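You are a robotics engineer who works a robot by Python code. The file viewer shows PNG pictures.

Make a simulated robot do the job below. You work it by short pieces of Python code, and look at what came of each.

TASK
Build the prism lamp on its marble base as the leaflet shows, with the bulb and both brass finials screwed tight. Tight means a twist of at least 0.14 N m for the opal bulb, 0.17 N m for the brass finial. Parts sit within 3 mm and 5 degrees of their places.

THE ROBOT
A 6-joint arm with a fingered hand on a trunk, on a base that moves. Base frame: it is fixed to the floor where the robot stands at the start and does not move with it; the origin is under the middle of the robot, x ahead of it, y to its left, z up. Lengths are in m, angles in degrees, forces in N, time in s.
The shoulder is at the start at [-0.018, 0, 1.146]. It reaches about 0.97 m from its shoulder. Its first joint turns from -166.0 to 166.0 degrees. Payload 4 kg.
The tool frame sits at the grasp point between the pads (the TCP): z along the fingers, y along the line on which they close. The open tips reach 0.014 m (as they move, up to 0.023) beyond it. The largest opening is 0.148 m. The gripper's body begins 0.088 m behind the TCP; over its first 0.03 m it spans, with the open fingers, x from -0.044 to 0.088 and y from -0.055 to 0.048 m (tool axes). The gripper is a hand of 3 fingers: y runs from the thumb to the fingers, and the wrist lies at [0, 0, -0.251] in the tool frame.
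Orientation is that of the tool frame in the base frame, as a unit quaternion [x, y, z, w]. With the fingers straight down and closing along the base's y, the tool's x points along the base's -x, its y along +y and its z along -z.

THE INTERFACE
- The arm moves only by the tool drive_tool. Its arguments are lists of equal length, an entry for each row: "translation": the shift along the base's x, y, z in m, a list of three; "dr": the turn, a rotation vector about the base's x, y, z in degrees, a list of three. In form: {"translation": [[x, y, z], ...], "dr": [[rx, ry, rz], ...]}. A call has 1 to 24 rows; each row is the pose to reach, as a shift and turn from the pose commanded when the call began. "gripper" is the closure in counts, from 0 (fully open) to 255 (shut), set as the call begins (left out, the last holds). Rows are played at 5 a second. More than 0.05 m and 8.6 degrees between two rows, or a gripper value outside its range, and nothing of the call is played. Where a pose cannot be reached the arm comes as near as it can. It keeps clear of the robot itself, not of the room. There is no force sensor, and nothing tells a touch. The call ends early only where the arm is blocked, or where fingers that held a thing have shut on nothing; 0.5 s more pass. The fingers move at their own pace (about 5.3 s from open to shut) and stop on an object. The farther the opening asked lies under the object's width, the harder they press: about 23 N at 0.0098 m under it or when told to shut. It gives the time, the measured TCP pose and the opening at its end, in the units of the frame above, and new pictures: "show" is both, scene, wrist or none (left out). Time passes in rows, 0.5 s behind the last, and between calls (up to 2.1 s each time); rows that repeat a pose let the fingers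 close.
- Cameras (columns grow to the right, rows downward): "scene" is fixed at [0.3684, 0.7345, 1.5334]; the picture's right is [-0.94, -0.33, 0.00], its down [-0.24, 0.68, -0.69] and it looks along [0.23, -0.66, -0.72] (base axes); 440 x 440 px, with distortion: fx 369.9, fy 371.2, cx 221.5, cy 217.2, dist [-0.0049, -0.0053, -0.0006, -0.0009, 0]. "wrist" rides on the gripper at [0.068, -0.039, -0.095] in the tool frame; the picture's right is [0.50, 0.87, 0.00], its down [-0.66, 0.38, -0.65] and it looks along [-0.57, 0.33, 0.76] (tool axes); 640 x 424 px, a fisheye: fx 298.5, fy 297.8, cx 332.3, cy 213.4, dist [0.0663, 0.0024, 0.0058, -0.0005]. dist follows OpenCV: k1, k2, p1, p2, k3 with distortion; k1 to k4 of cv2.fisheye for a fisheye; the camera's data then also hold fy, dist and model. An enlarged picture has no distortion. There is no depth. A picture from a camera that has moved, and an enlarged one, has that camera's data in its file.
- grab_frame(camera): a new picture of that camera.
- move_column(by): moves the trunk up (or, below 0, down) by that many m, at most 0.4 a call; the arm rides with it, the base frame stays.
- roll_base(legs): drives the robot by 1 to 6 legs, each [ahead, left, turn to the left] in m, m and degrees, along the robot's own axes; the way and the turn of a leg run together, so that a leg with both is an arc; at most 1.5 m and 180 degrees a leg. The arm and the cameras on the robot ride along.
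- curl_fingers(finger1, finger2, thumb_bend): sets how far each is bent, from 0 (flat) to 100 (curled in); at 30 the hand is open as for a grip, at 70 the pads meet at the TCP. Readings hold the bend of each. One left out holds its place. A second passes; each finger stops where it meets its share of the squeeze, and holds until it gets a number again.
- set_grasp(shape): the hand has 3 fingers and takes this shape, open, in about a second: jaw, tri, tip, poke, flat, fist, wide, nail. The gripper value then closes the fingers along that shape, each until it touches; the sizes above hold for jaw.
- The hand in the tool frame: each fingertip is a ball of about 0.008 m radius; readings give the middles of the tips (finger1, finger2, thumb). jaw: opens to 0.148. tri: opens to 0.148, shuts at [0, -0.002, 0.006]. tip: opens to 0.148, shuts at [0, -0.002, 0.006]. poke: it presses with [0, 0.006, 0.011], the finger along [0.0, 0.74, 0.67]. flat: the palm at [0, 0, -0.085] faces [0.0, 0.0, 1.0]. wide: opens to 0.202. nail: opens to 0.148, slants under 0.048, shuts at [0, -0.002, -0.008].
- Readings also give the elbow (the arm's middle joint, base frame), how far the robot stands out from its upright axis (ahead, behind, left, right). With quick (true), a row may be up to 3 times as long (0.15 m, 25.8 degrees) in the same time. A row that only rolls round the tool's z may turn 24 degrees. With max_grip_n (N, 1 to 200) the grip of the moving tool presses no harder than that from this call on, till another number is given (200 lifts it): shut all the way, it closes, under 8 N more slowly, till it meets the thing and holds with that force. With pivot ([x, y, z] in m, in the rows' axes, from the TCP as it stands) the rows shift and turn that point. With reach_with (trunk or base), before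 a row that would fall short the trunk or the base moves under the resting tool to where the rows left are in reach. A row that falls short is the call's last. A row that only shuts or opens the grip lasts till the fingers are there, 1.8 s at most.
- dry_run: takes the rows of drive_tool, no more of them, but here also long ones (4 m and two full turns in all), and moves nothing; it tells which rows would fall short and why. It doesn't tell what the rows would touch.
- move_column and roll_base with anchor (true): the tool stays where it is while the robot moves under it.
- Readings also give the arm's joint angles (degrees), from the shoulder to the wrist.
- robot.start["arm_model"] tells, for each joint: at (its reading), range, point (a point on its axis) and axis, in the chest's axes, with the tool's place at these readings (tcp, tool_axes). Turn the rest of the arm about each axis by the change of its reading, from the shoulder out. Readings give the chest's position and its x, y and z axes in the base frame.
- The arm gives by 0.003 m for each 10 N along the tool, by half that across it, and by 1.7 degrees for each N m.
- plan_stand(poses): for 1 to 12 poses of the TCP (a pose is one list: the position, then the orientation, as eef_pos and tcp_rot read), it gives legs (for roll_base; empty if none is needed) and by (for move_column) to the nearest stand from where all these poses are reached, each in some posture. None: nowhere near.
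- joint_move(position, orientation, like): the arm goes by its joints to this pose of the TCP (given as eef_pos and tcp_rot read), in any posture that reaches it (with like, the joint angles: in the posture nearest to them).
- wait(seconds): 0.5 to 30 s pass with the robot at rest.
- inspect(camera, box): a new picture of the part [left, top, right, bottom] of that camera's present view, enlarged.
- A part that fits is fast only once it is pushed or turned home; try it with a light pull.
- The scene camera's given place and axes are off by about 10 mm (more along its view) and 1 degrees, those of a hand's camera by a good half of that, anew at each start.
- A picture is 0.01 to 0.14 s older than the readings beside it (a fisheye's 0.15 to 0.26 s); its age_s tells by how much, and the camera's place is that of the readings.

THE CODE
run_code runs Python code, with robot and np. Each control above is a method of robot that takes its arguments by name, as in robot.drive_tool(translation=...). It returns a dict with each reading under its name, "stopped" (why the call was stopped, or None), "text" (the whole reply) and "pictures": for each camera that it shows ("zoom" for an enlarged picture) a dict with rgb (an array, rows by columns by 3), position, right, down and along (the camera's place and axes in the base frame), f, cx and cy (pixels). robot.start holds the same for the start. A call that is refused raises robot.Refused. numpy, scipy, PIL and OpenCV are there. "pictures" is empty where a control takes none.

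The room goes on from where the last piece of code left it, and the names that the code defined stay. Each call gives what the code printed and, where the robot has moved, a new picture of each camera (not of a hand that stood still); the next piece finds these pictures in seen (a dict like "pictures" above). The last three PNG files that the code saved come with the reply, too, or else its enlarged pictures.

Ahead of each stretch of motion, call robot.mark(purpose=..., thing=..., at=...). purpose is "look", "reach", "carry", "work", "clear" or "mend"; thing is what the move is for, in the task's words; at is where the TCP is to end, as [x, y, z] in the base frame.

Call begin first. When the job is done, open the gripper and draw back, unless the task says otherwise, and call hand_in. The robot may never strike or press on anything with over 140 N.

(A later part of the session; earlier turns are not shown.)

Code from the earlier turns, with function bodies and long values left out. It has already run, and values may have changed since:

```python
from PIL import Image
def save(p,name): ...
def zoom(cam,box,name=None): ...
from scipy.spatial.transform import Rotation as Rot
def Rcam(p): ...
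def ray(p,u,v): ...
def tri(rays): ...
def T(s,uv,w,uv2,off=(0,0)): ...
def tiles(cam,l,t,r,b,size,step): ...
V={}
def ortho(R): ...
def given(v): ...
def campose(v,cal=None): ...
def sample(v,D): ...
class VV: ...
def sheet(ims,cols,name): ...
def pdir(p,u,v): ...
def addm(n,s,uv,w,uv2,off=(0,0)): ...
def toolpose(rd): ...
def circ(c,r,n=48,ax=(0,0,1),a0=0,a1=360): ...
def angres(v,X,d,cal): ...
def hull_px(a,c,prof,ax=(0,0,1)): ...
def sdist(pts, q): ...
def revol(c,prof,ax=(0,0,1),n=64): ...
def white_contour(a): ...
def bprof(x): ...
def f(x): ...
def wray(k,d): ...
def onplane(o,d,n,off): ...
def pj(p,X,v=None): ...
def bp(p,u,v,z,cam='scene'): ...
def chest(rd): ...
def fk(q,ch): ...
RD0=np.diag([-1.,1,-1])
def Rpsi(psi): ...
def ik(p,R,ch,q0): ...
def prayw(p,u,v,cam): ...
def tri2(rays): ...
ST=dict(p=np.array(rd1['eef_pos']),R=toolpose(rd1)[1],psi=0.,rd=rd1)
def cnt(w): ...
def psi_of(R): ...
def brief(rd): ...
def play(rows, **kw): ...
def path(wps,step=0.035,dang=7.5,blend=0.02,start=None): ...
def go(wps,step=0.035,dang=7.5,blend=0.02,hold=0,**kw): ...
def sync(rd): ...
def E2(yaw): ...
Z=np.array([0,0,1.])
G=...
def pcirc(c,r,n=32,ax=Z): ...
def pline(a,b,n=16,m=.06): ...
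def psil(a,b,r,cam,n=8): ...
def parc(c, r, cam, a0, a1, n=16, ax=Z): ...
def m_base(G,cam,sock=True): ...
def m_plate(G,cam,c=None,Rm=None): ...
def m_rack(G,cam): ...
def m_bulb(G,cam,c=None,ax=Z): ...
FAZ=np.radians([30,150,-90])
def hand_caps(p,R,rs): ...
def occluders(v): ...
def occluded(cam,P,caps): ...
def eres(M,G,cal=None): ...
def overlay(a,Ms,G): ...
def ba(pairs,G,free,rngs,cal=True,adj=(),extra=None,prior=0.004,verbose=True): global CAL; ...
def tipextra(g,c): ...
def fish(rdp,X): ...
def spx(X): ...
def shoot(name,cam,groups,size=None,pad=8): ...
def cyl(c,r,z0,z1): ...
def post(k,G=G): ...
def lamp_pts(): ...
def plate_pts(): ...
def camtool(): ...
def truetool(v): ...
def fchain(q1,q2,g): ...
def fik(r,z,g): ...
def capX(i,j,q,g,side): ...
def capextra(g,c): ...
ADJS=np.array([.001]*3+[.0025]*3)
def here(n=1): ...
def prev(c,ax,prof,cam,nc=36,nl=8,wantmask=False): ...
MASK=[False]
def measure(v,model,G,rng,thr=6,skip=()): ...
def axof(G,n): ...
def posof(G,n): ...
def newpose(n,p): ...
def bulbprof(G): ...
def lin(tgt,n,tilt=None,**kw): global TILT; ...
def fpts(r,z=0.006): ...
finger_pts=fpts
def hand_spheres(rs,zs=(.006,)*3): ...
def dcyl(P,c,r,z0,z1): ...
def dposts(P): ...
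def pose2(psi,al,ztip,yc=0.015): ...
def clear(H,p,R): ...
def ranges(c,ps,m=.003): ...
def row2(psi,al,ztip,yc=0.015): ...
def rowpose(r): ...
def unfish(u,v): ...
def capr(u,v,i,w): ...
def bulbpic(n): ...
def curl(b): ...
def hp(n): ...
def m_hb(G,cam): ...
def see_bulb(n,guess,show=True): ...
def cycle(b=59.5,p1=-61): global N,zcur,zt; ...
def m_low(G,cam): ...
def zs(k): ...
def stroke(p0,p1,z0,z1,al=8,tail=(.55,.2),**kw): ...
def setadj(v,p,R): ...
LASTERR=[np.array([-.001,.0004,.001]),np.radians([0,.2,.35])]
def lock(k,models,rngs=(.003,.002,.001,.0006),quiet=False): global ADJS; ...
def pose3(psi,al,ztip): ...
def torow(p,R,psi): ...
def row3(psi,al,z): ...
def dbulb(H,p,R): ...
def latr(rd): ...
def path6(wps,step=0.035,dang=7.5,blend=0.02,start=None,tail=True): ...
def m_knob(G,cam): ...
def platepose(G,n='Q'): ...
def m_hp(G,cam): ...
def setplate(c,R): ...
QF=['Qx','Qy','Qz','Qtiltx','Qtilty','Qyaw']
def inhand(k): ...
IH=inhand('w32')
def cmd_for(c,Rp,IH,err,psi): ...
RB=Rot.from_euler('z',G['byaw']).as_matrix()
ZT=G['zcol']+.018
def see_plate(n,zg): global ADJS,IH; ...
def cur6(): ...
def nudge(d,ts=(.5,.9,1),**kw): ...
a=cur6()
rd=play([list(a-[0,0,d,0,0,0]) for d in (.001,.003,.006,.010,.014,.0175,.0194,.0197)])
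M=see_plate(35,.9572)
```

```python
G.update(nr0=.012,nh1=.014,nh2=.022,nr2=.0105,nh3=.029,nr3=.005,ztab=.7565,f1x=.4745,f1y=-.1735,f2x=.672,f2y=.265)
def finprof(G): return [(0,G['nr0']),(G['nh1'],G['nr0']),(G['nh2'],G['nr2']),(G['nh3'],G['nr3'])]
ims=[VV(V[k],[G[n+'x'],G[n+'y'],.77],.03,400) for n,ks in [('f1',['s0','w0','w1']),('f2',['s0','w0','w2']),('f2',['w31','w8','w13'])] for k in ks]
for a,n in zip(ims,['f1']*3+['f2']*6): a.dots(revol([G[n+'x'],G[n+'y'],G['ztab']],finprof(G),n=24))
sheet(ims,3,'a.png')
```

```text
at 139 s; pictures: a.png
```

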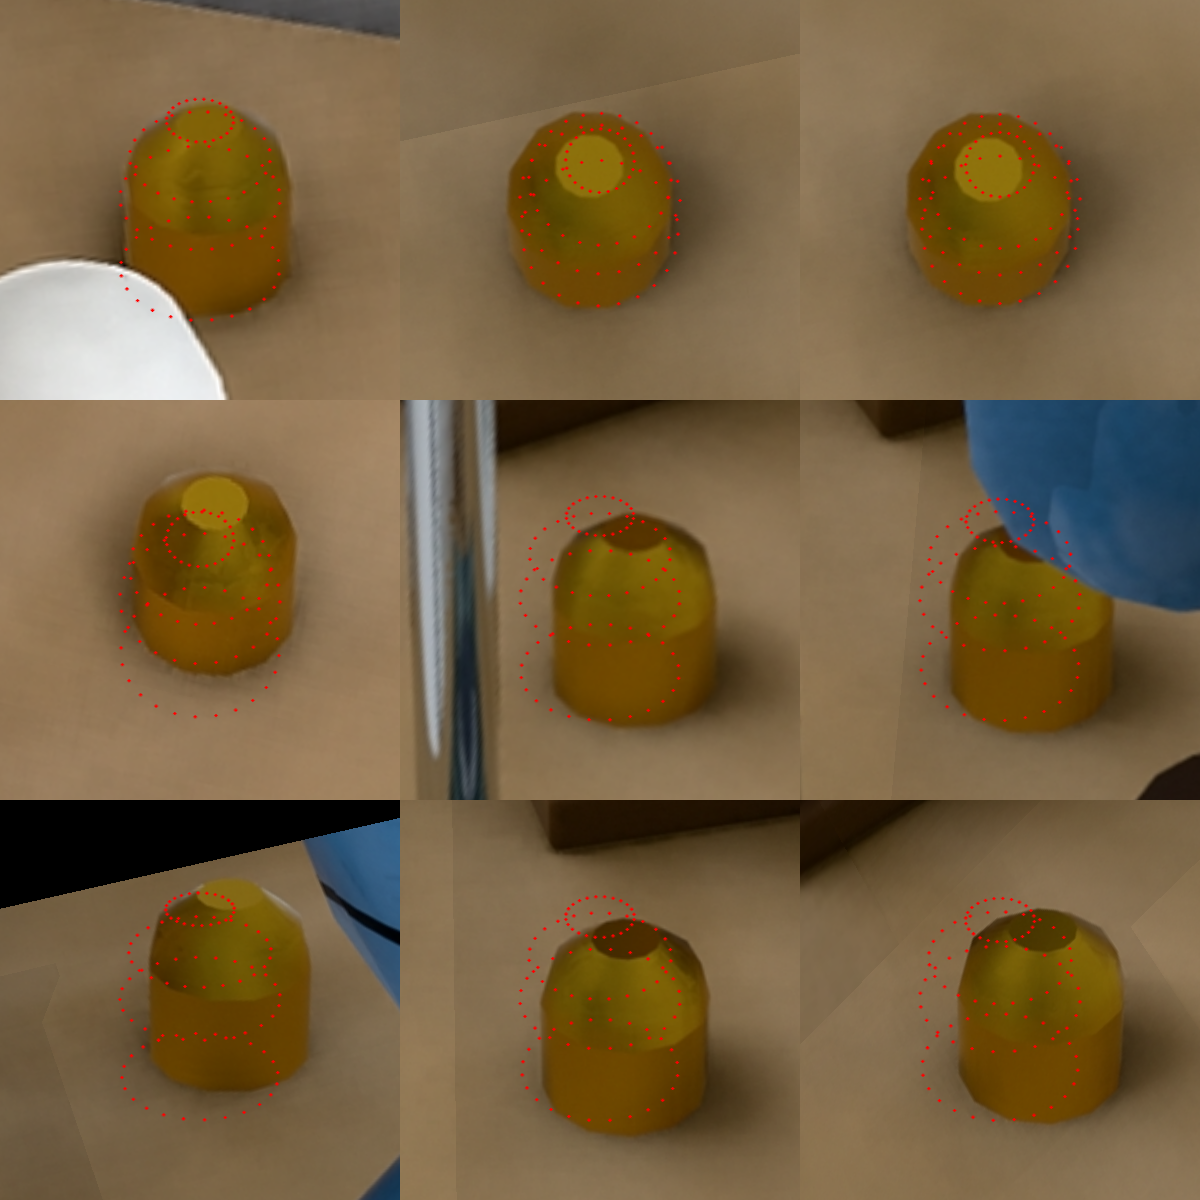

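```python
px=[(206,123),(189,166),(188,169),(214,103),(235,132),None,(230,95),(226,139),(243,130)]
X1,e=tri([ims[i].ray(*px[i]) for i in range(3)]); print(X1,e)
X2,e=tri([ims[i].ray(*px[i]) for i in (3,4,6,7,8)]); print(X2,e)
G.update(f1x=X1[0],f1y=X1[1],f2x=X2[0],f2y=X2[1],ztab=X2[2]-.028,nh3=.028,nh1=.017,nh2=.024,nr2=.0105)
def m_f1(G,cam): c=np.array([G['f1x'],G['f1y'],G['ztab']]); return dict(a=prev(c,Z,finprof(G),cam,nl=5),t=pcirc(c+Z*G['nh3'],G['nr3'],16))
def m_f2(G,cam): c=np.array([G['f2x'],G['f2y'],G['ztab']]); return dict(a=prev(c,Z,finprof(G),cam,nl=5),t=pcirc(c+Z*G['nh3'],G['nr3'],16))
ff=['f1x','f1y','f2x','f2y','ztab','nr0','nh1','nh2','nr2','nh3','nr3']
M=ba([(k,m_f1) for k in ['s0','w0','w1']]+[(k,m_f2) for k in ['s0','w0','w31','w8','w13']],G,ff,[.0015,.001,.0008],cal=False); print({k:round(float(G[k]),4) for k in ff})
sheet([overlay(VV(V[k],[G['f2x'],G['f2y'],.77],.022,500),M,G) for k in ['w0','w31','w8']],3,'a.png')
for r in (.017,.022,.025):
    H=hand_spheres([r]*3); print(r,fpts(r).round(4).tolist())
    for h in (.010,.013,.016,.019):
        print('  h',h,[round(float((dcyl((H[0]-[0,0,.006])@(Rot.from_euler('x',-al,degrees=True).as_matrix()@RD0).T+[0,0,h],[0,-.05],.01,0,.0258)-H[1]).min())*1000,1) for al in (0,3,5)])
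```

```text
[ 0.4732 -0.1723  0.7859] [0.2, 0.2, 0.1]
[0.6736 0.2585 0.7854] [0.3, 0.1, 0.3, 0.1, 0.0]
rng 0.0015 med mm [0.13, 0.11, 0.11, 0.17, 0.12, 0.11, 0.1, 0.08]
rng 0.001 med mm [0.13, 0.11, 0.11, 0.18, 0.11, 0.1, 0.08, 0.08]
rng 0.0008 med mm [0.11, 0.12, 0.11, 0.15, 0.11, 0.1, 0.08, 0.08]
{'f1x': 0.4732, 'f1y': -0.1722, 'f2x': 0.6735, 'f2y': 0.2586, 'ztab': 0.7585, 'nr0': 0.0121, 'nh1': 0.016, 'nh2': 0.0216, 'nr2': 0.0109, 'nh3': 0.027, 'nr3': 0.0049}
0.017 [[0.0374, -0.0899], [0.0471, -0.0388], [0.0324, -0.0071], [0.017, 0.006]]
  h 0.01 [-3.8, -2.1, -1.2]
  h 0.013 [-2.5, -1.0, -0.2]
  h 0.016 [-1.3, 0.2, 1.2]
  h 0.019 [0.3, 2.0, 3.1]
0.022 [[0.0374, -0.0899], [0.0506, -0.0396], [0.0372, -0.0073], [0.022, 0.006]]
  h 0.01 [-7.8, -6.2, -5.4]
  h 0.013 [-6.7, -5.2, -4.0]
  h 0.016 [-5.0, -3.0, -1.6]
  h 0.019 [-2.4, -0.3, 0.9]
0.025 [[0.0374, -0.0899], [0.0526, -0.0402], [0.04, -0.0076], [0.025, 0.006]]
  h 0.01 [-9.5, -8.8, -7.7]
  h 0.013 [-8.7, -6.6, -5.1]
  h 0.016 [-6.0, -4.1, -2.9]
  h 0.019 [-3.8, -2.0, -0.9]
at 139 s; pictures: a.png
```

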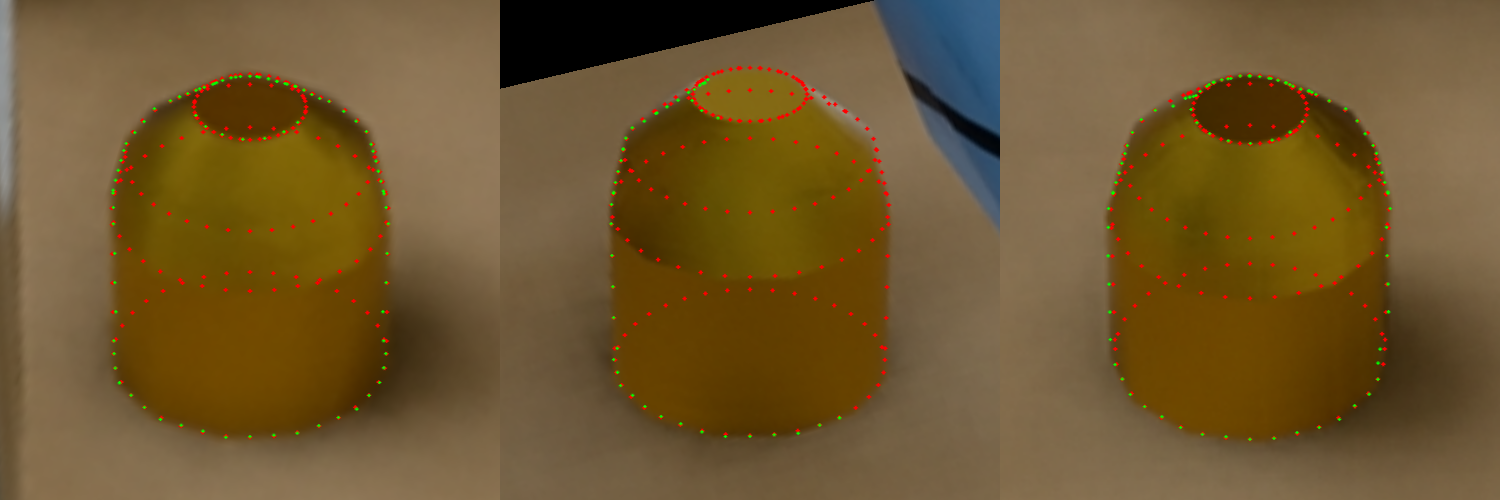

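```python
robot.mark(purpose='clear',thing='plate',at=[0.566,0.112,1.02])
rd=play([list(cur6())],gripper=cnt(.040))
shoot('w36','wrist',[cyl(post(0),.11,.95,.96)],size=200); shoot('s36','scene',[cyl(post(0),.11,.95,.96)]); V['w36']['tiles'].append(zoom('wrist',[317,25,377,85]))
M=see_plate(36,.9572)
F1=np.array([G['f1x'],G['f1y']]); F2=np.array([G['f2x'],G['f2y']])
WN=np.array([np.sin(np.radians(7.3)),np.cos(np.radians(7.3))]); WP=np.array([.390,-.244])
rows=path6([[0.566,0.110,1.025,48],[0.51,-0.06,1.01,5],[F1[0],F1[1]+.004,0.87,-40],[F1[0]+.001,F1[1],0.803,-45]],step=.04,dang=8,blend=.025)
Hn=hand_spheres([.028]*3); Hn=(np.vstack([Hn[0],[[.085,-.049,-.115]]]),np.r_[Hn[1],.015])
print(len(rows),[round(float((((Hn[0]@rowpose(r)[1].T+rowpose(r)[0])[:,:2]-WP)@WN-Hn[1]).min())*1000) for r in rows])
print(np.array(rows).round(3)); print(play(rows,dry=True)['text'])
ch=chest(rd); q,e=ik(np.r_[F1,.778],Rpsi(-45),ch,rd['joint angles']); print(q,(fk(q,ch)[2][:,:2]-WP)@WN)
p,R=truetool(V['w36']); H=hand_spheres([.028]*3)
a=VV(dict(cam='scene',tiles=[zoom('scene',[175,30,285,140])]),p-R[:,2]*.24,.1,600); a.dots(circ(p-R[:,2]*.251,.06)); sheet([a],1,'a.png')
```

```text
t 140.3 pos [0.5671 0.1138 0.9784] err [-0.9  0.4  1.9] rot err [ 0.06 -0.05  0.19] psi 50.7 w 0.0416 q [-7.1, 17.7, 0.0, 117.1, -4.8, 39.0, -130.3]  
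plate [0.5659 0.1135 0.9573] tilt [ 0.04 -0.08] dyaw -0.57 fit [0.06, 0.08]
 hole 1 [  0.26   1.49 -17.34]
 hole -1 [ -0.73   1.62 -17.42]
 true-cmd [-1.8036  0.9484  1.9926] [-0.2589 -0.0938  0.4085] [0.0003 0.0003 0.0212]
17 [266, 255, 227, 200, 174, 150, 128, 112, 104, 86, 69, 52, 31, 20, 18, 17, 17]
[[  0.567   0.112   0.993  49.778  -1.412  -0.206]
 [  0.564   0.104   1.023  46.6    -0.086  -0.013]
 [  0.554   0.075   1.022  39.036   0.      0.   ]
 [  0.544   0.045   1.019  31.47    0.      0.   ]
 [  0.535   0.015   1.017  23.904   0.      0.   ]
 [  0.525  -0.015   1.014  16.337   0.      0.   ]
 [  0.515  -0.045   1.011   8.771   0.      0.   ]
 [  0.507  -0.069   0.998   1.205   0.      0.   ]
 [  0.501  -0.087   0.975  -6.362   0.      0.   ]
 [  0.495  -0.106   0.951 -13.928   0.      0.   ]
 [  0.488  -0.124   0.928 -21.494   0.      0.   ]
 [  0.482  -0.142   0.904 -29.061   0.      0.   ]
 [  0.476  -0.16    0.88  -36.627   0.      0.   ]
 [  0.474  -0.17    0.846 -41.816   0.      0.   ]
 [  0.474  -0.171   0.819 -43.788   0.      0.   ]
 [  0.474  -0.172   0.806 -44.775   0.      0.   ]
 [  0.474  -0.172   0.803 -45.      0.      0.   ]]
every row is in reach
fingertips at the last pose, as now bent (base frame): [[0.466, -0.145, 0.798], [0.5, -0.179, 0.798], [0.454, -0.192, 0.798]]
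[  34.9623   44.443     0.      118.7285 -162.8333  -12.2117   83.4125] [0.2784 0.2807 0.2453 0.1496 0.1165 0.0817 0.0817]
at 140 s; pictures: scene, wrist, a.png
```

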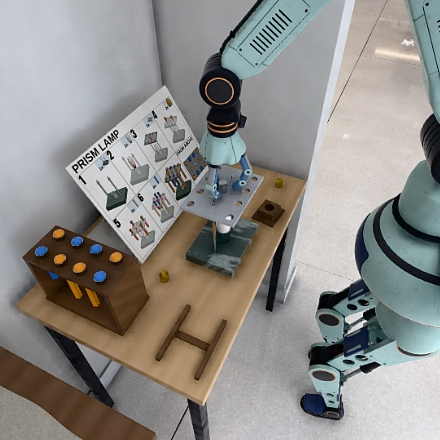

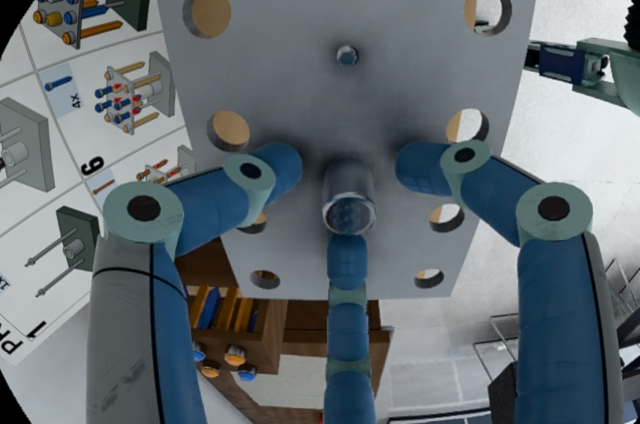

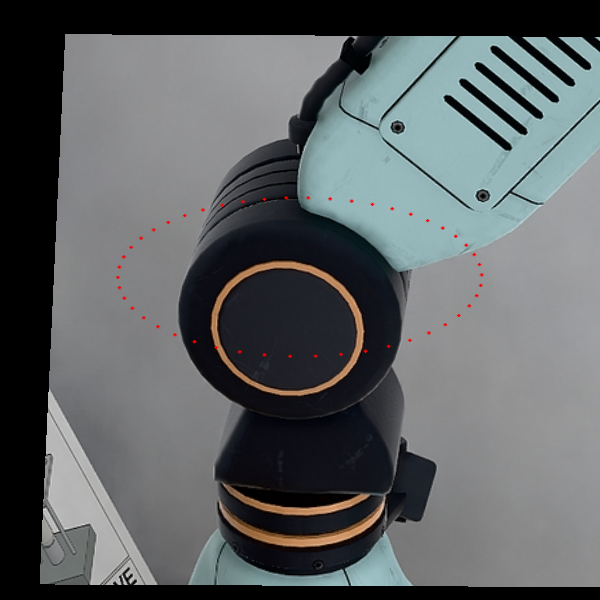

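```python
robot.mark(purpose='reach',thing='brass finial',at=[F1[0],F1[1],0.778])
rows=path6([[0.566,0.112,1.025,47],[0.51,-0.06,1.01,0],[F1[0],F1[1]+.006,0.87,-48],[F1[0]+.001,F1[1],0.803,-55]],step=.04,dang=8,blend=.02)
rd=play(rows,gripper=cnt(.038))
def fit_fin(k,n,guess,free=('x','y','z'),rngs=(.004,.003,.002,.001,.0006),views=None,tilt=(0,0)):
    newpose(n,guess); G[n+'tiltx'],G[n+'tilty']=tilt
    def m(G,cam):
        c=posof(G,n); ax=axof(G,n); return dict(a=prev(c,ax,finprof(G),cam,nl=5),t=pcirc(c+ax*G['nh3'],G['nr3'],16,ax))
    return ba([(kk,m) for kk in (views or [k])],G,[n+f for f in free],rngs,cal=False,verbose=False)
v=shoot('w37','wrist',[cyl(F1,.03,.758,.79)],size=140); setadj(v,*toolpose(rd))
shoot('s37','scene',[cyl(F1,.05,.758,.85)])
M=fit_fin('w37','N',np.r_[F1,G['ztab']]); print(posof(G,'N'),'rel',posof(G,'N')-truetool(v)[0],latr(rd))
sheet([overlay(VV(v,np.r_[F1,.77],.03,600),M,G),VV(V['s37'],np.r_[F1,.8],.09,600)],2,'a.png')
```

```text
t 144.3 pos [ 0.4734 -0.1722  0.8035] err [-0.8  0.   0.5] rot err [-0.05  0.15  0.08] psi -55.0 w 0.0359 q [35.1, 40.6, 0.0, 119.9, 13.5, 14.8, -83.2]  
[ 0.4732 -0.1722  0.7585] rel [-0.0002 -0.     -0.045 ] ('rad', array([26.9, 27.1, 27.1]), 'lat', array([-0.3, -0.5,  0.1]), 'z', array([5.5, 6. , 6. ]))
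at 144 s; pictures: scene, wrist, a.png
```

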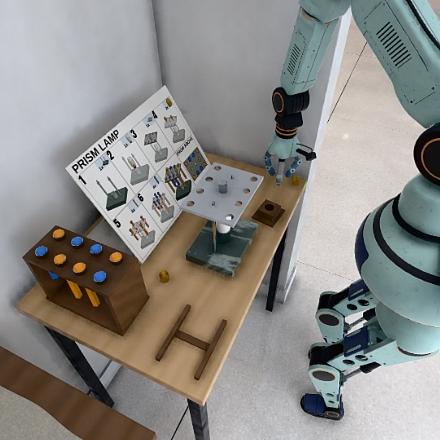

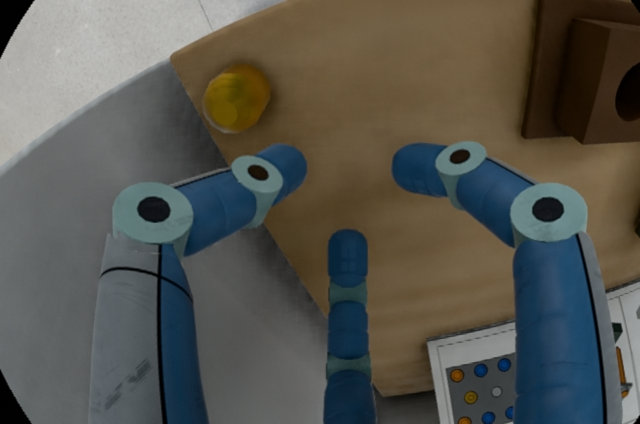

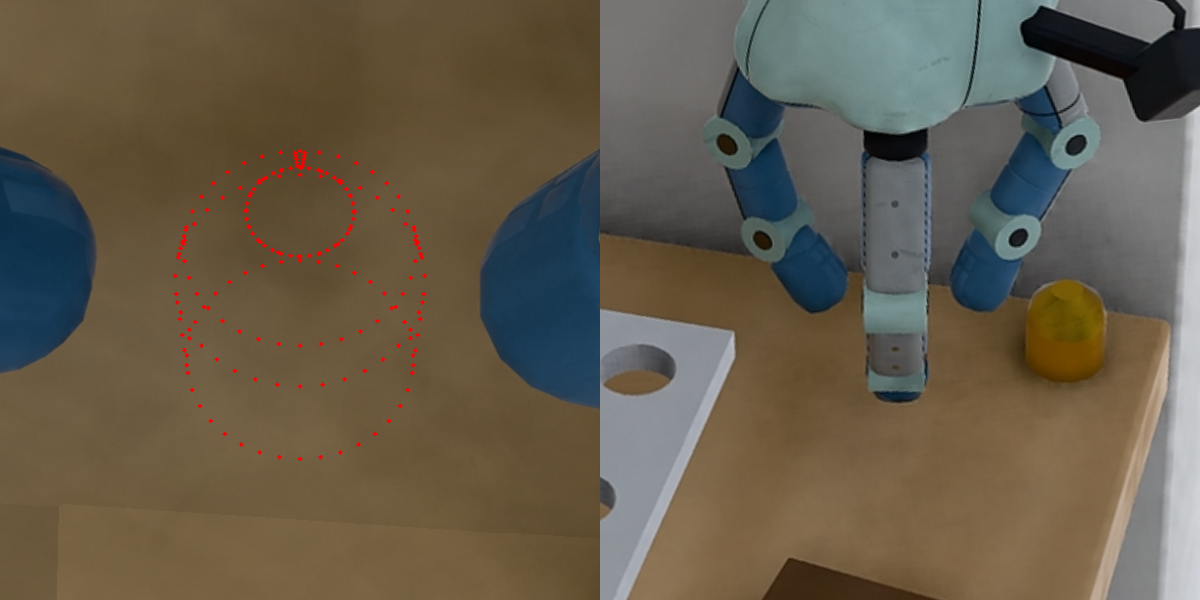

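```python
a=VV(V['s37'],np.r_[F1,.8],.09,600); X=a.atz(1067-600,290,G['ztab']+.027); print(X)
v=shoot('w37','wrist',[cyl(X,.02,.758,.79)],size=120); v['tiles'].append(zoom('wrist',[140,0,330,190])); setadj(v,*toolpose(rd))
shoot('s37','scene',[cyl(X,.03,.758,.8)])
M=fit_fin('s37','N',np.r_[X[:2],G['ztab']],free='xy'); print('scene',posof(G,'N'),V['s37']['tiles'][0]['age_s'])
M+=fit_fin('w37','N',posof(G,'N'),free='xy'); print('wrist',posof(G,'N'),v['tiles'][0]['age_s'])
F1=posof(G,'N')[:2]; print('wall dist',(F1-WP)@WN,'along',(F1-WP)@[WN[1],-WN[0]])
sheet([overlay(VV(v,np.r_[F1,.77],.05,700),M,G),overlay(VV(V['s37'],np.r_[F1,.78],.06,700),M,G)],2,'a.png')
wz=zoom('wrist',[0,0,424,424],'b.png'); sz=zoom('scene',[230,0,440,210]); Image.fromarray(sz['rgb']).resize((880,880),Image.LANCZOS).save('c.png')
```

```text
[ 0.4246 -0.2002  0.7855]
scene [ 0.4247 -0.2001  0.7585] 0.113
wrist [ 0.425  -0.2002  0.7585] 0.157
wall dist 0.04785668581069516 along 0.029155712257735444
at 144 s; pictures: a.png, b.png, c.png
```

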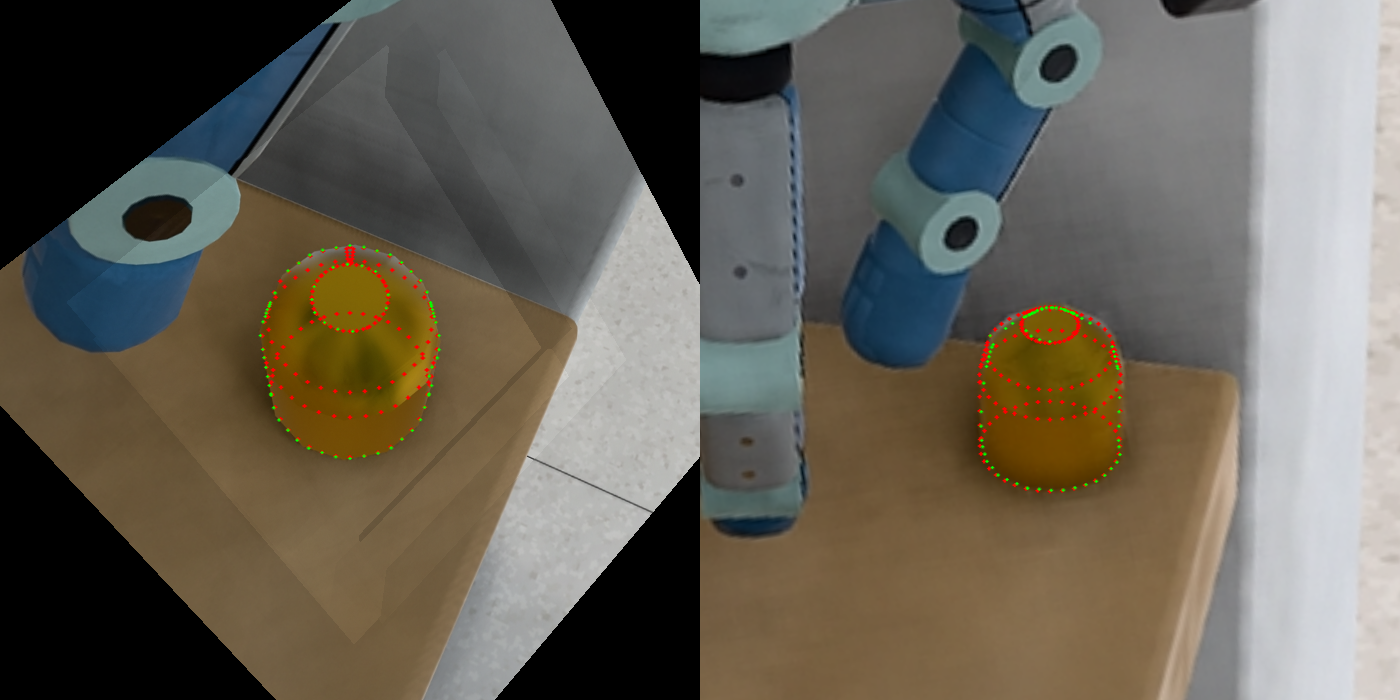

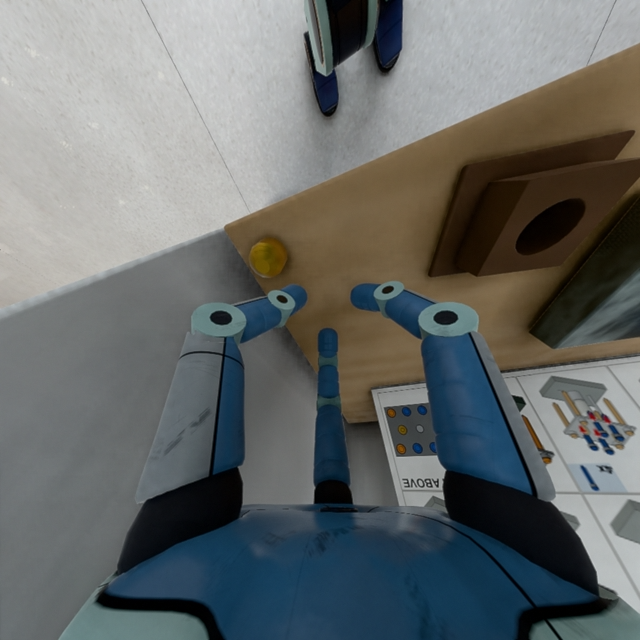

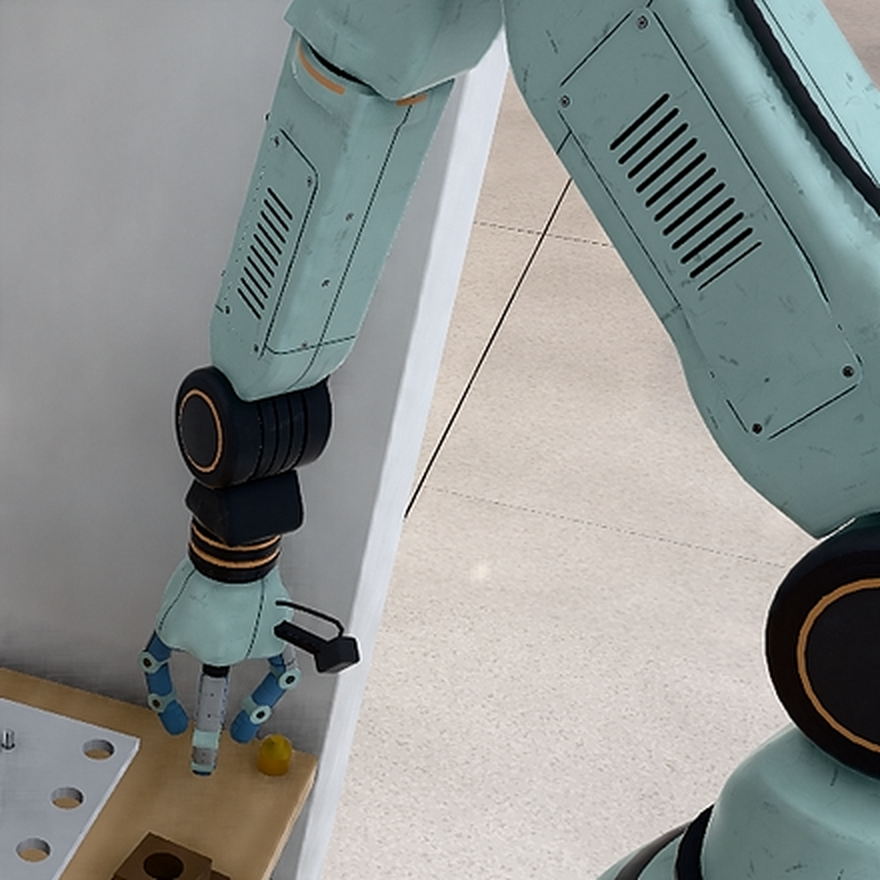

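```python
a=VV(V['w37'],np.r_[F1,.77],.05,700); b=VV(V['s37'],np.r_[F1,.78],.06,700)
print(tri2([a.ray(640,178),b.ray(1256-700,100)]),tri2([a.ray(600,245),b.ray(1254-700,300)]))
def rowt(c,psi,al,az,off=(0,0,0)):
    w=np.radians(al)*np.array([-np.sin(np.radians(az)),np.cos(np.radians(az)),0]); R=Rot.from_rotvec(w).as_matrix()@Rpsi(psi)
    return list(np.array(c)-R@[0,0,.006]+off)+[psi,np.degrees(w[0]),np.degrees(w[1])]
def dwall(P):
    u=(P[:,:2]-WP)@WN; w=-(P[:,:2]-WP)@[WN[1],-WN[0]]; return np.where(w>0,np.hypot(np.maximum(u,0),w),u)
Hn=hand_spheres([.026]*3); Hn=(np.vstack([Hn[0],[[.085,-.049,-.115]],[[0,0,-.251]]]),np.r_[Hn[1],.015,.058])
ch=chest(rd)
for al,az in [(10,83),(11,65),(12,50)]:
    rows=path6([rowt(np.r_[F1+[.012,.016],.802],-78,al,az),rowt(np.r_[F1,.800],-80,al,az),rowt(np.r_[F1,.773],-80,al,az)],step=.012,dang=5,blend=.006)
    q=rd['joint angles']; print(al,az)
    for r in rows:
        p,R=rowpose(r); q,e=ik(p,R,ch,q); P=Hn[0]@R.T+p
        print('  ',q.round(0),'wall',round(float((dwall(P)-Hn[1]).min())*1000),'fin',round(float((np.minimum(dcyl(P,F1,.012,.7585,.78),dcyl(P,F1,.007,.7585,.7855))-Hn[1]).min())*1000,1),'tab',round(float((P[:,2]-Hn[1]).min()-.7585)*1000,1),(dwall(fk(q,ch)[2][3:6])*1000).round())
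```

```text
[ 0.3914 -0.2426] [ 0.3912 -0.2533]
10 83
   [ 35.  40.   0. 121.  12.  14. -80.] wall 17 fin 14.1 tab 29.7 [160. 123.  84.]
   [ 35.  40.   0. 122.   7.  12. -71.] wall 18 fin 10.9 tab 29.8 [162. 126.  89.]
   [ 35.  39.   0. 123.  -1.  10. -58.] wall 19 fin 8.1 tab 29.9 [164. 129.  94.]
   [ 34.  39.   0. 125. -13.   8. -42.] wall 20 fin 7.7 tab 30.0 [166. 132.  99.]
   [ 34.  39.   0. 126. -30.   7. -21.] wall 22 fin 8.9 tab 30.1 [168. 135. 104.]
   [ 34.  38.   0. 128. -52.   7.   5.] wall 24 fin 11.3 tab 30.2 [169. 137. 109.]
   [ 36.  39.   0. 128. -56.   6.  10.] wall 16 fin 12.6 tab 29.2 [163. 129. 100.]
   [ 37.  39.   0. 128. -61.   6.  14.] wall 9 fin 9.6 tab 25.0 [156. 121.  92.]
   [ 37.  41.   0. 127. -73.   5.  26.] wall 9 fin 4.9 tab 13.9 [151. 119.  92.]
   [ 37.  42.   0. 127. -82.   5.  36.] wall 9 fin 4.8 tab 6.1 [148. 117.  92.]
   [ 37.  43.   0. 127. -87.   5.  41.] wall 9 fin 4.8 tab 2.2 [147. 116.  92.]
   [ 37.  43.   0. 127. -88.   5.  42.] wall 9 fin 4.8 tab 1.3 [146. 116.  92.]
11 65
   [ 35.  41.   0. 120.  11.  14. -79.] wall 17 fin 14.2 tab 29.7 [160. 123.  84.]
   [ 35.  40.   0. 121.   4.  13. -68.] wall 18 fin 11.2 tab 29.8 [162. 126.  89.]
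   [ 34.  40.   0. 122.  -5.  12. -54.] wall 19 fin 8.6 tab 29.8 [165. 130.  95.]
   [ 34.  39.   0. 124. -16.  11. -39.] wall 21 fin 8.5 tab 29.8 [168. 134. 100.]
   [ 33.  39.   0. 125. -28.  11. -22.] wall 23 fin 10.0 tab 29.8 [170. 137. 106.]
   [ 33.  39.   0. 126. -40.  11.  -6.] wall 25 fin 12.6 tab 29.7 [172. 141. 111.]
   [ 34.  39.   0. 126. -42.  11.  -3.] wall 17 fin 13.7 tab 28.7 [167. 133. 103.]
   [ 35.  40.   0. 126. -45.  10.  -1.] wall 9 fin 9.3 tab 24.6 [160. 125.  95.]
   [ 35.  42.   0. 125. -50.   9.   4.] wall 9 fin 4.7 tab 13.4 [155. 123.  94.]
   [ 35.  43.   0. 125. -54.   9.   8.] wall 9 fin 4.7 tab 5.6 [152. 121.  94.]
   [ 35.  44.   0. 125. -56.   9.  11.] wall 9 fin 4.7 tab 1.7 [151. 120.  94.]
   [ 35.  44.   0. 124. -56.   9.  11.] wall 9 fin 4.7 tab 0.8 [151. 120.  94.]
12 50
   [ 35.  41.   0. 120.  10.  15. -78.] wall 17 fin 14.3 tab 29.8 [160. 123.  84.]
   [ 34.  40.   0. 121.   3.  14. -67.] wall 18 fin 11.4 tab 29.9 [163. 127.  89.]
   [ 34.  40.   0. 121.  -6.  14. -53.] wall 19 fin 9.1 tab 29.9 [165. 130.  94.]
   [ 33.  40.   0. 122. -15.  14. -40.] wall 20 fin 9.2 tab 29.9 [168. 134.  99.]
   [ 33.  40.   0. 123. -24.  15. -26.] wall 22 fin 10.8 tab 29.8 [171. 138. 104.]
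   [ 32.  40.   0. 123. -31.  16. -14.] wall 24 fin 13.5 tab 29.7 [173. 141. 109.]
   [ 33.  40.   0. 123. -34.  15. -12.] wall 17 fin 14.6 tab 28.6 [167. 134. 101.]
   [ 35.  41.   0. 123. -35.  15. -11.] wall 9 fin 9.4 tab 24.7 [161. 126.  93.]
   [ 35.  42.   0. 123. -38.  14.  -8.] wall 9 fin 4.7 tab 13.4 [156. 124.  93.]
   [ 35.  44.   0. 122. -40.  13.  -5.] wall 9 fin 4.7 tab 5.5 [154. 122.  93.]
   [ 35.  44.   0. 122. -41.  13.  -4.] wall 9 fin 4.7 tab 1.5 [152. 122.  93.]
   [ 35.  44.   0. 122. -41.  13.  -4.] wall 9 fin 4.7 tab 0.6 [152. 121.  93.]
at 144 s; pictures: none, as the robot has not moved
```

```python
robot.mark(purpose='reach',thing='brass finial',at=[F1[0],F1[1],0.779])
AL,AZ=11.3,56; o=np.array([.0008,0,-.0005])
rd=play(path6([rowt(np.r_[F1+[.012,.016],.802],-78,AL,AZ,o),rowt(np.r_[F1,.798],-80,AL,AZ,o)],step=.012,dang=5,blend=.006))
def see_fin(n,guess,free='xy',tilt=(0,0),half=.04):
    w,s='w%d'%n,'s%d'%n
    v=shoot(w,'wrist',[cyl(guess,.02,guess[2],guess[2]+.03)],size=130); setadj(v,*toolpose(ST['rd']))
    M=fit_fin(w,'N',guess,free=free,tilt=tilt); p,R=truetool(v); c=posof(G,'N')
    print('finial',c,'in tool',R.T@(c+axof(G,'N')*.015-p),latr(ST['rd'])); return M
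M=see_fin(38,np.r_[F1,G['ztab']],'xyz')
shoot('s38','scene',[cyl(F1,.05,.758,.9)])
sheet([overlay(VV(V['w38'],np.r_[F1,.77],.04,600),M,G),VV(V['s38'],np.r_[F1,.82],.09,600)],2,'a.png')
```

```text
t 146.3 pos [ 0.4273 -0.1998  0.8045] err [ 0.8 -0.5  1.1] rot err [0.1  0.31 0.4 ] psi -80.0 w 0.0359 q [35.1, 40.1, 0.0, 124.1, -36.3, 13.2, -9.7]  
finial [ 0.4242 -0.2021  0.7599] in tool [0.0024 0.0008 0.0297] ('rad', array([26.9, 27.1, 27.1]), 'lat', array([-0.3, -0.5,  0.1]), 'z', array([5.5, 6. , 6. ]))
at 146 s; pictures: scene, wrist, a.png
```

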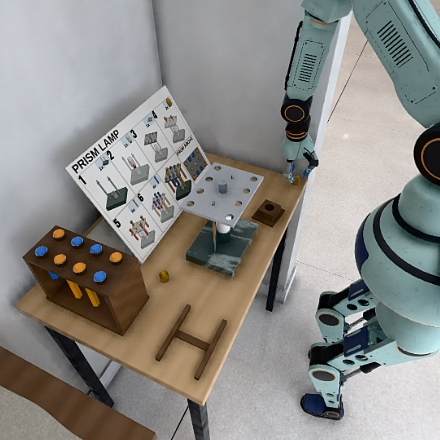

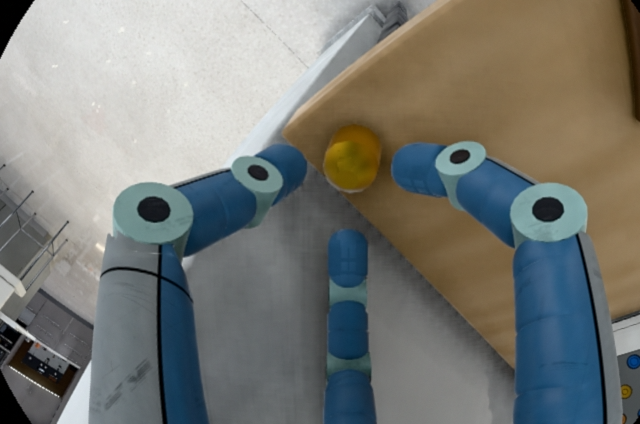

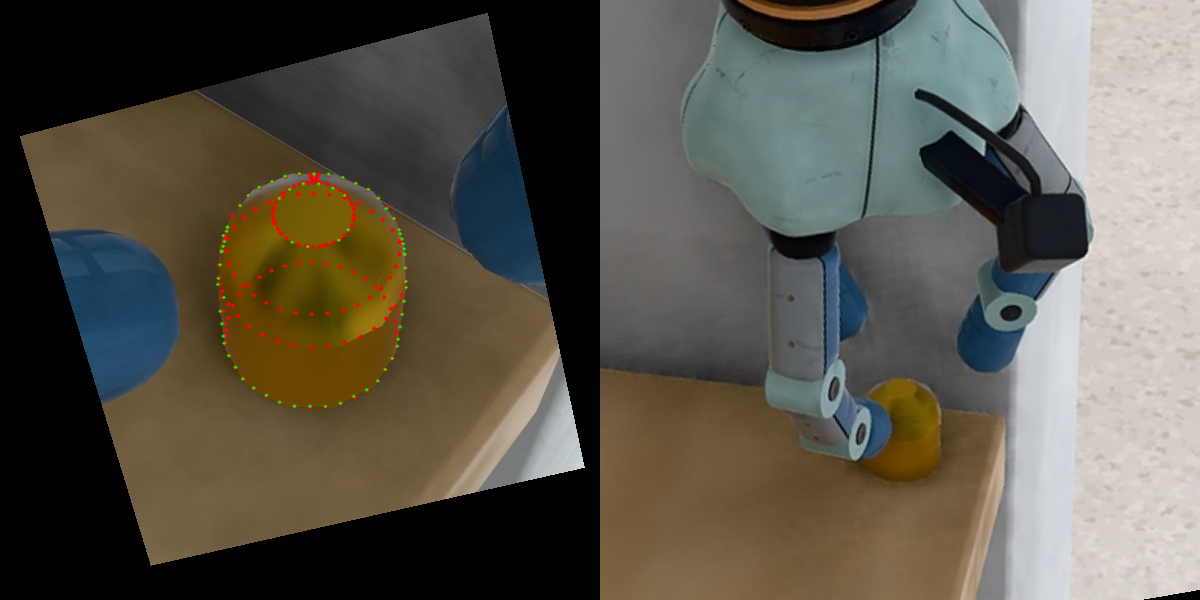

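```python
a=cur6()
rd=play([list(a+np.r_[-.002*min(1,2*t),-.0009*min(1,2*t),-.024*t,0,0,0]) for t in (.2,.55,.85,.97,1)],gripper=cnt(.034))
rd=play([list(cur6())],gripper=255,max_grip_n=16); print(latr(rd))
assert rd['width']>.012
robot.mark(purpose='carry',thing='brass finial',at=list(post(-1)[:2])+[0.985])
a=cur6()
rd=play(path6([list(a+[0,.003,.012,0,0,0]),[0.455,-0.13,0.90,-55,a[4]*.3,a[5]*.3],[0.49,-0.055,1.0,-15,0,0]],step=.035,dang=7.5))
p,R=toolpose(rd); Rg=rowpose(a)[1]; ax=R@Rg.T@Z; g=p+R@[0,0,.006]-ax*.015
M=see_fin(39,g,['x','y','z','tiltx','tilty'],tilt=ax[:2]/ax[2]); print(R.T@ax,R.T@axof(G,'N'))
shoot('s39','scene',[cyl(g,.02,g[2],g[2]+.03)])
sheet([overlay(VV(V['w39'],g+Z*.014,.03,600),M,G),VV(V['s39'],g+Z*.014,.03,600)],2,'a.png')
```

```text
t 147.5 pos [ 0.4237 -0.2009  0.7802] err [-0.8 -0.7  0.8] rot err [0.01 0.39 0.4 ] psi -80.0 w 0.0324 q [35.2, 43.8, 0.0, 123.1, -44.9, 11.1, -1.1]  
t 148.7 pos [ 0.4237 -0.2008  0.7801] err [-0.8 -0.6  0.7] rot err [0.1  0.31 0.4 ] psi -80.0 w 0.0192 q [35.2, 43.9, 0.0, 123.1, -44.9, 11.1, -1.1]  
('rad', array([17.8, 17.6, 16.2]), 'lat', array([-0.1, -0.8,  0.4]), 'z', array([6.4, 5.4, 6.2]))
t 151.6 pos [ 0.4895 -0.0567  1.0006] err [-0.5 -1.7  0.6] rot err [-0.01 -0.11  0.18] psi -15.0 w 0.0191 q [20.5, 8.7, 0.0, 126.8, 3.6, 38.6, -98.4]  
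finial [ 0.4903 -0.0533  0.9812] in tool [-0.0004  0.0016  0.0046] ('rad', array([17.8, 17.6, 15. ]), 'lat', array([-0.1, -0.8,  0.1]), 'z', array([6.4, 5.4, 5.1]))
[-0.141  -0.1361 -0.9806] [-0.0351 -0.1277 -0.9912]
at 152 s; pictures: scene, wrist, a.png
```

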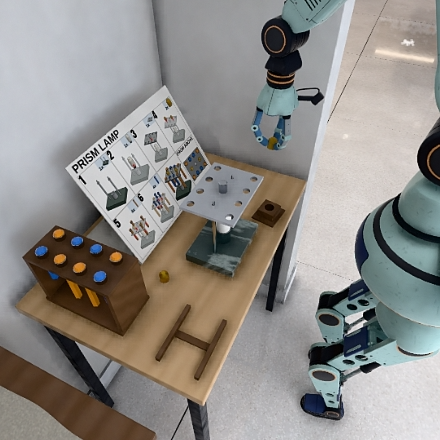

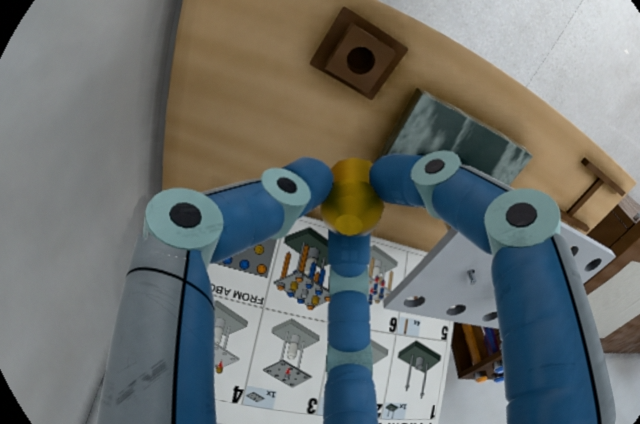

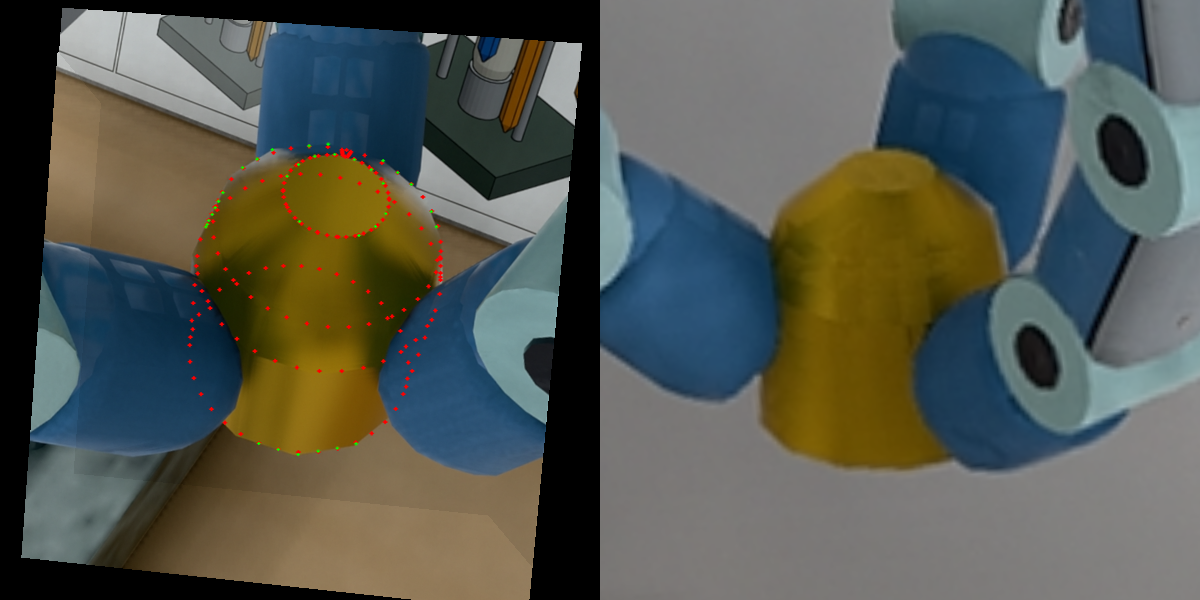

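```python
def ppoly(c,R,prof,cam,ns=12,top=True):
    a=np.arange(ns)*2*np.pi/ns; U=np.stack([np.cos(a),np.sin(a),0*a],1)@R.T; rings=np.array([c+R[:,2]*z+r*U for z,r in prof])
    A=np.vstack([rings.reshape(-1,3),rings[:-1].reshape(-1,3)]); B=np.vstack([np.roll(rings,-1,1).reshape(-1,3),rings[1:].reshape(-1,3)])
    ts=np.array([.15,.38,.62,.85]); P=(A[:,None]+(B-A)[:,None]*ts[None,:,None]).reshape(-1,3); Tn=np.repeat((B-A)/np.linalg.norm(B-A,axis=1,keepdims=True),4,0)
    if not MASK[0]: return P,Tn
    zc=c-cam; L=np.linalg.norm(zc); zc/=L; s=np.cross(zc,R[:,2]); s/=np.linalg.norm(s); Bm=np.array([s,np.cross(zc,s)]); pr=lambda X:((X-cam)@Bm.T)/((X-cam)@zc)[:,None]*L
    from scipy.spatial import ConvexHull
    eq=ConvexHull(pr(rings.reshape(-1,3))).equations; mk=(pr(P)@eq[:,:2].T+eq[:,2]).max(1)>-1e-5
    if top: mk[(len(prof)-1)*ns*4:len(prof)*ns*4]=True
    return P,Tn,mk
def mfin(n): return lambda G,cam: dict(a=ppoly(*platepose(G,n),finprof(G),cam))
def hand_caps(p,R,rs):
    caps=[]
    for az,r in zip(FAZ,rs):
        f=finger_pts(r); P=np.stack([f[:,0]*np.cos(az),f[:,0]*np.sin(az),f[:,1]],1)@R.T+p
        caps+=[(P[i],P[i+1],rr) for i,rr in enumerate((.012,.011,.009))]
    return caps
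def score(Ms,G,tol=.00015): return sum(np.exp(-(eres(m,G)*m['L']/tol)**2/2).sum() for m in Ms)
def fit_poly(views,n,free,adj=(),yaws=(0,7.5,15,22.5),rngs=(.0012,.0007,.0005)):
    best=None; g0={n+k:G[n+k] for k in ('x','y','z','tiltx','tilty')}; a0={k:V[k]['adj'].copy() for k in adj}
    for y in yaws:
        G.update(g0); G[n+'yaw']=np.radians(y)
        for k in adj: V[k]['adj']=a0[k].copy()
        M=ba([(k,mfin(n)) for k in views],G,[n+f for f in list(free)+['yaw']],rngs,cal=False,adj=adj,verbose=False); sc=score(M,G)
        if best is None or sc>best[0]: best=(sc,{k:G[k] for k in list(g0)+[n+'yaw']},M,{k:V[k]['adj'].copy() for k in adj})
    G.update(best[1])
    for k in adj: V[k]['adj']=best[3][k]
    return best[2]
newpose('U',np.r_[F1,G['ztab']]); fit_poly(['w37'],'U','xy')
newpose('W',[.4242,-.2021,.7599]); fit_poly(['w38'],'W','xy')
newpose('X',np.r_[F2,G['ztab']]); fit_poly(['w8','w13'],'X','xy')
ff=['Ux','Uy','Uyaw','Wx','Wy','Wz','Wyaw','Xx','Xy','Xyaw','nr0','nh2','nr2','nh3','nr3']
M=ba([('w37',mfin('U')),('w38',mfin('W')),('w8',mfin('X')),('w13',mfin('X'))],G,ff,[.0007,.0005],cal=False); print({k:round(float(G[k]),4) for k in ff})
# seated plate
def m_stud(G,cam): return dict(a=pcirc(post(-1)+Z*ZT,.002,16))
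G.update(Qz=G['zcol']+.008,Qtiltx=0,Qtilty=0,Qy=G['Qy']-.0006); V['w36']['adj'][1:3]-=.0006
Mq=ba([('s36',m_hp)],G,['Qx','Qy','Qyaw'],[.001,.0006],cal=False); print(posof(G,'Q'),np.degrees(G['Qyaw']-G['byaw']))
Mq=lock('w36',[m_hp])
a=VV(V['w36'],post(-1)+Z*ZT,.008,500); a.dots(circ(post(-1)+Z*ZT,.002),(255,255,0))
sheet([overlay(VV(V[k],c,.022,500),M,G) for k,c in [('w37',np.r_[F1,.772]),('w38',np.r_[F1,.772]),('w8',np.r_[F2,.772])]]+[overlay(a,Mq,G)],2,'a.png')
```

```text
rng 0.0007 med mm [0.07, 0.04, 0.08, 0.06]
rng 0.0005 med mm [0.05, 0.04, 0.06, 0.04]
{'Ux': 0.425, 'Uy': -0.2002, 'Uyaw': 0.1937, 'Wx': 0.4246, 'Wy': -0.2026, 'Wz': 0.759, 'Wyaw': 0.2523, 'Xx': 0.6735, 'Xy': 0.2585, 'Xyaw': 0.1935, 'nr0': 0.0125, 'nh2': 0.022, 'nr2': 0.0111, 'nh3': 0.027, 'nr3': 0.005}
rng 0.001 med mm [0.09]
rng 0.0006 med mm [0.08]
[0.5661 0.1129 0.9567] -0.6073766193362264
w36 fit [(140, 0.08)] true [0.5664 0.1138 0.9779] true-cmd [-1.59  0.33  1.39] [-0.306 -0.018  0.37 ]
at 152 s; pictures: a.png
```

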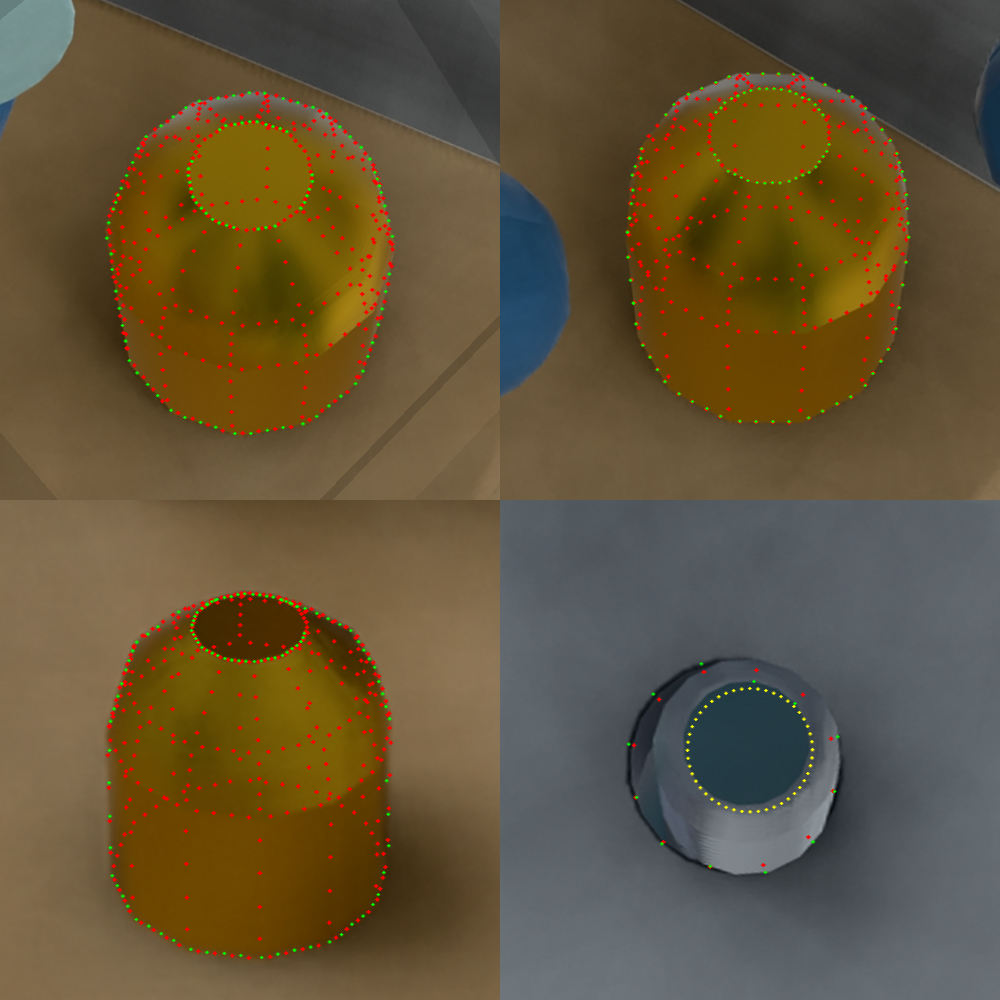

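```python
G['Qy']-=.0002; G['rsm']=.0037
KN=[(post(0)+Z*.962,post(0)+Z*.978,.0125)]
def lampplate_pts(): return cyl(post(0),.11,.95,.957)
t=V['w39']['tiles']; v=shoot('w39','wrist',[lampplate_pts()],size=160); v['tiles']+=t; v['occ']=KN
lock('w39',[m_hp])
def heldfin(n,IHf):
    global ADJS
    w,s='w%d'%n,'s%d'%n; p,R=truetool(V[w]); c=p+R@IHf[0]; ax=R@IHf[1]; newpose('N',c); G['Ntiltx'],G['Ntilty']=-ax[1],ax[0]
    occ=V[w].get('occ',[]); V[w]['occ']=[]
    V[s]['adj']=np.zeros(6); ADJS=np.array([.0005]*3+[1e-5]*3)
    M=fit_poly([w,s],'N',['x','y','z','tiltx','tilty'],adj=[s],rngs=(.002,.0012,.0007,.0005)); V[w]['occ']=occ
    c,Rn=platepose(G,'N'); ih=(R.T@(c-p),R.T@Rn[:,2])
    print('finial',c,'axis tilt',np.degrees(Rn[:2,2]).round(2),'in hand',ih,'sadj',(V[s]['adj'][:3]*1000).round(2),'fit',[round(float(np.median(np.abs(eres(m,G)*m['L'])))*1000,2) for m in M])
    sheet([overlay(VV(V[k],c+Z*.012,.026,600),M,G) for k in (w,s)],2,'a.png'); return ih
ax0=np.array([-.06,-.13,-.99]); IHf=heldfin(39,(np.array([-.0004,.0016,.0046])-ax0*.015,ax0))
```

```text
w39 fit [(90, 0.08)] true [ 0.4884 -0.0555  1.0013] true-cmd [-1.63 -0.48  1.32] [ 0.14  -0.025  0.277]
finial [ 0.4893 -0.0517  0.9816] axis tilt [ 0.34 -8.1 ] in hand (array([0.0001, 0.0038, 0.0198]), array([-0.0415, -0.1327, -0.9903])) sadj [-0.08  0.03  0.  ] fit [0.02, 0.05]
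at 152 s; pictures: a.png
```

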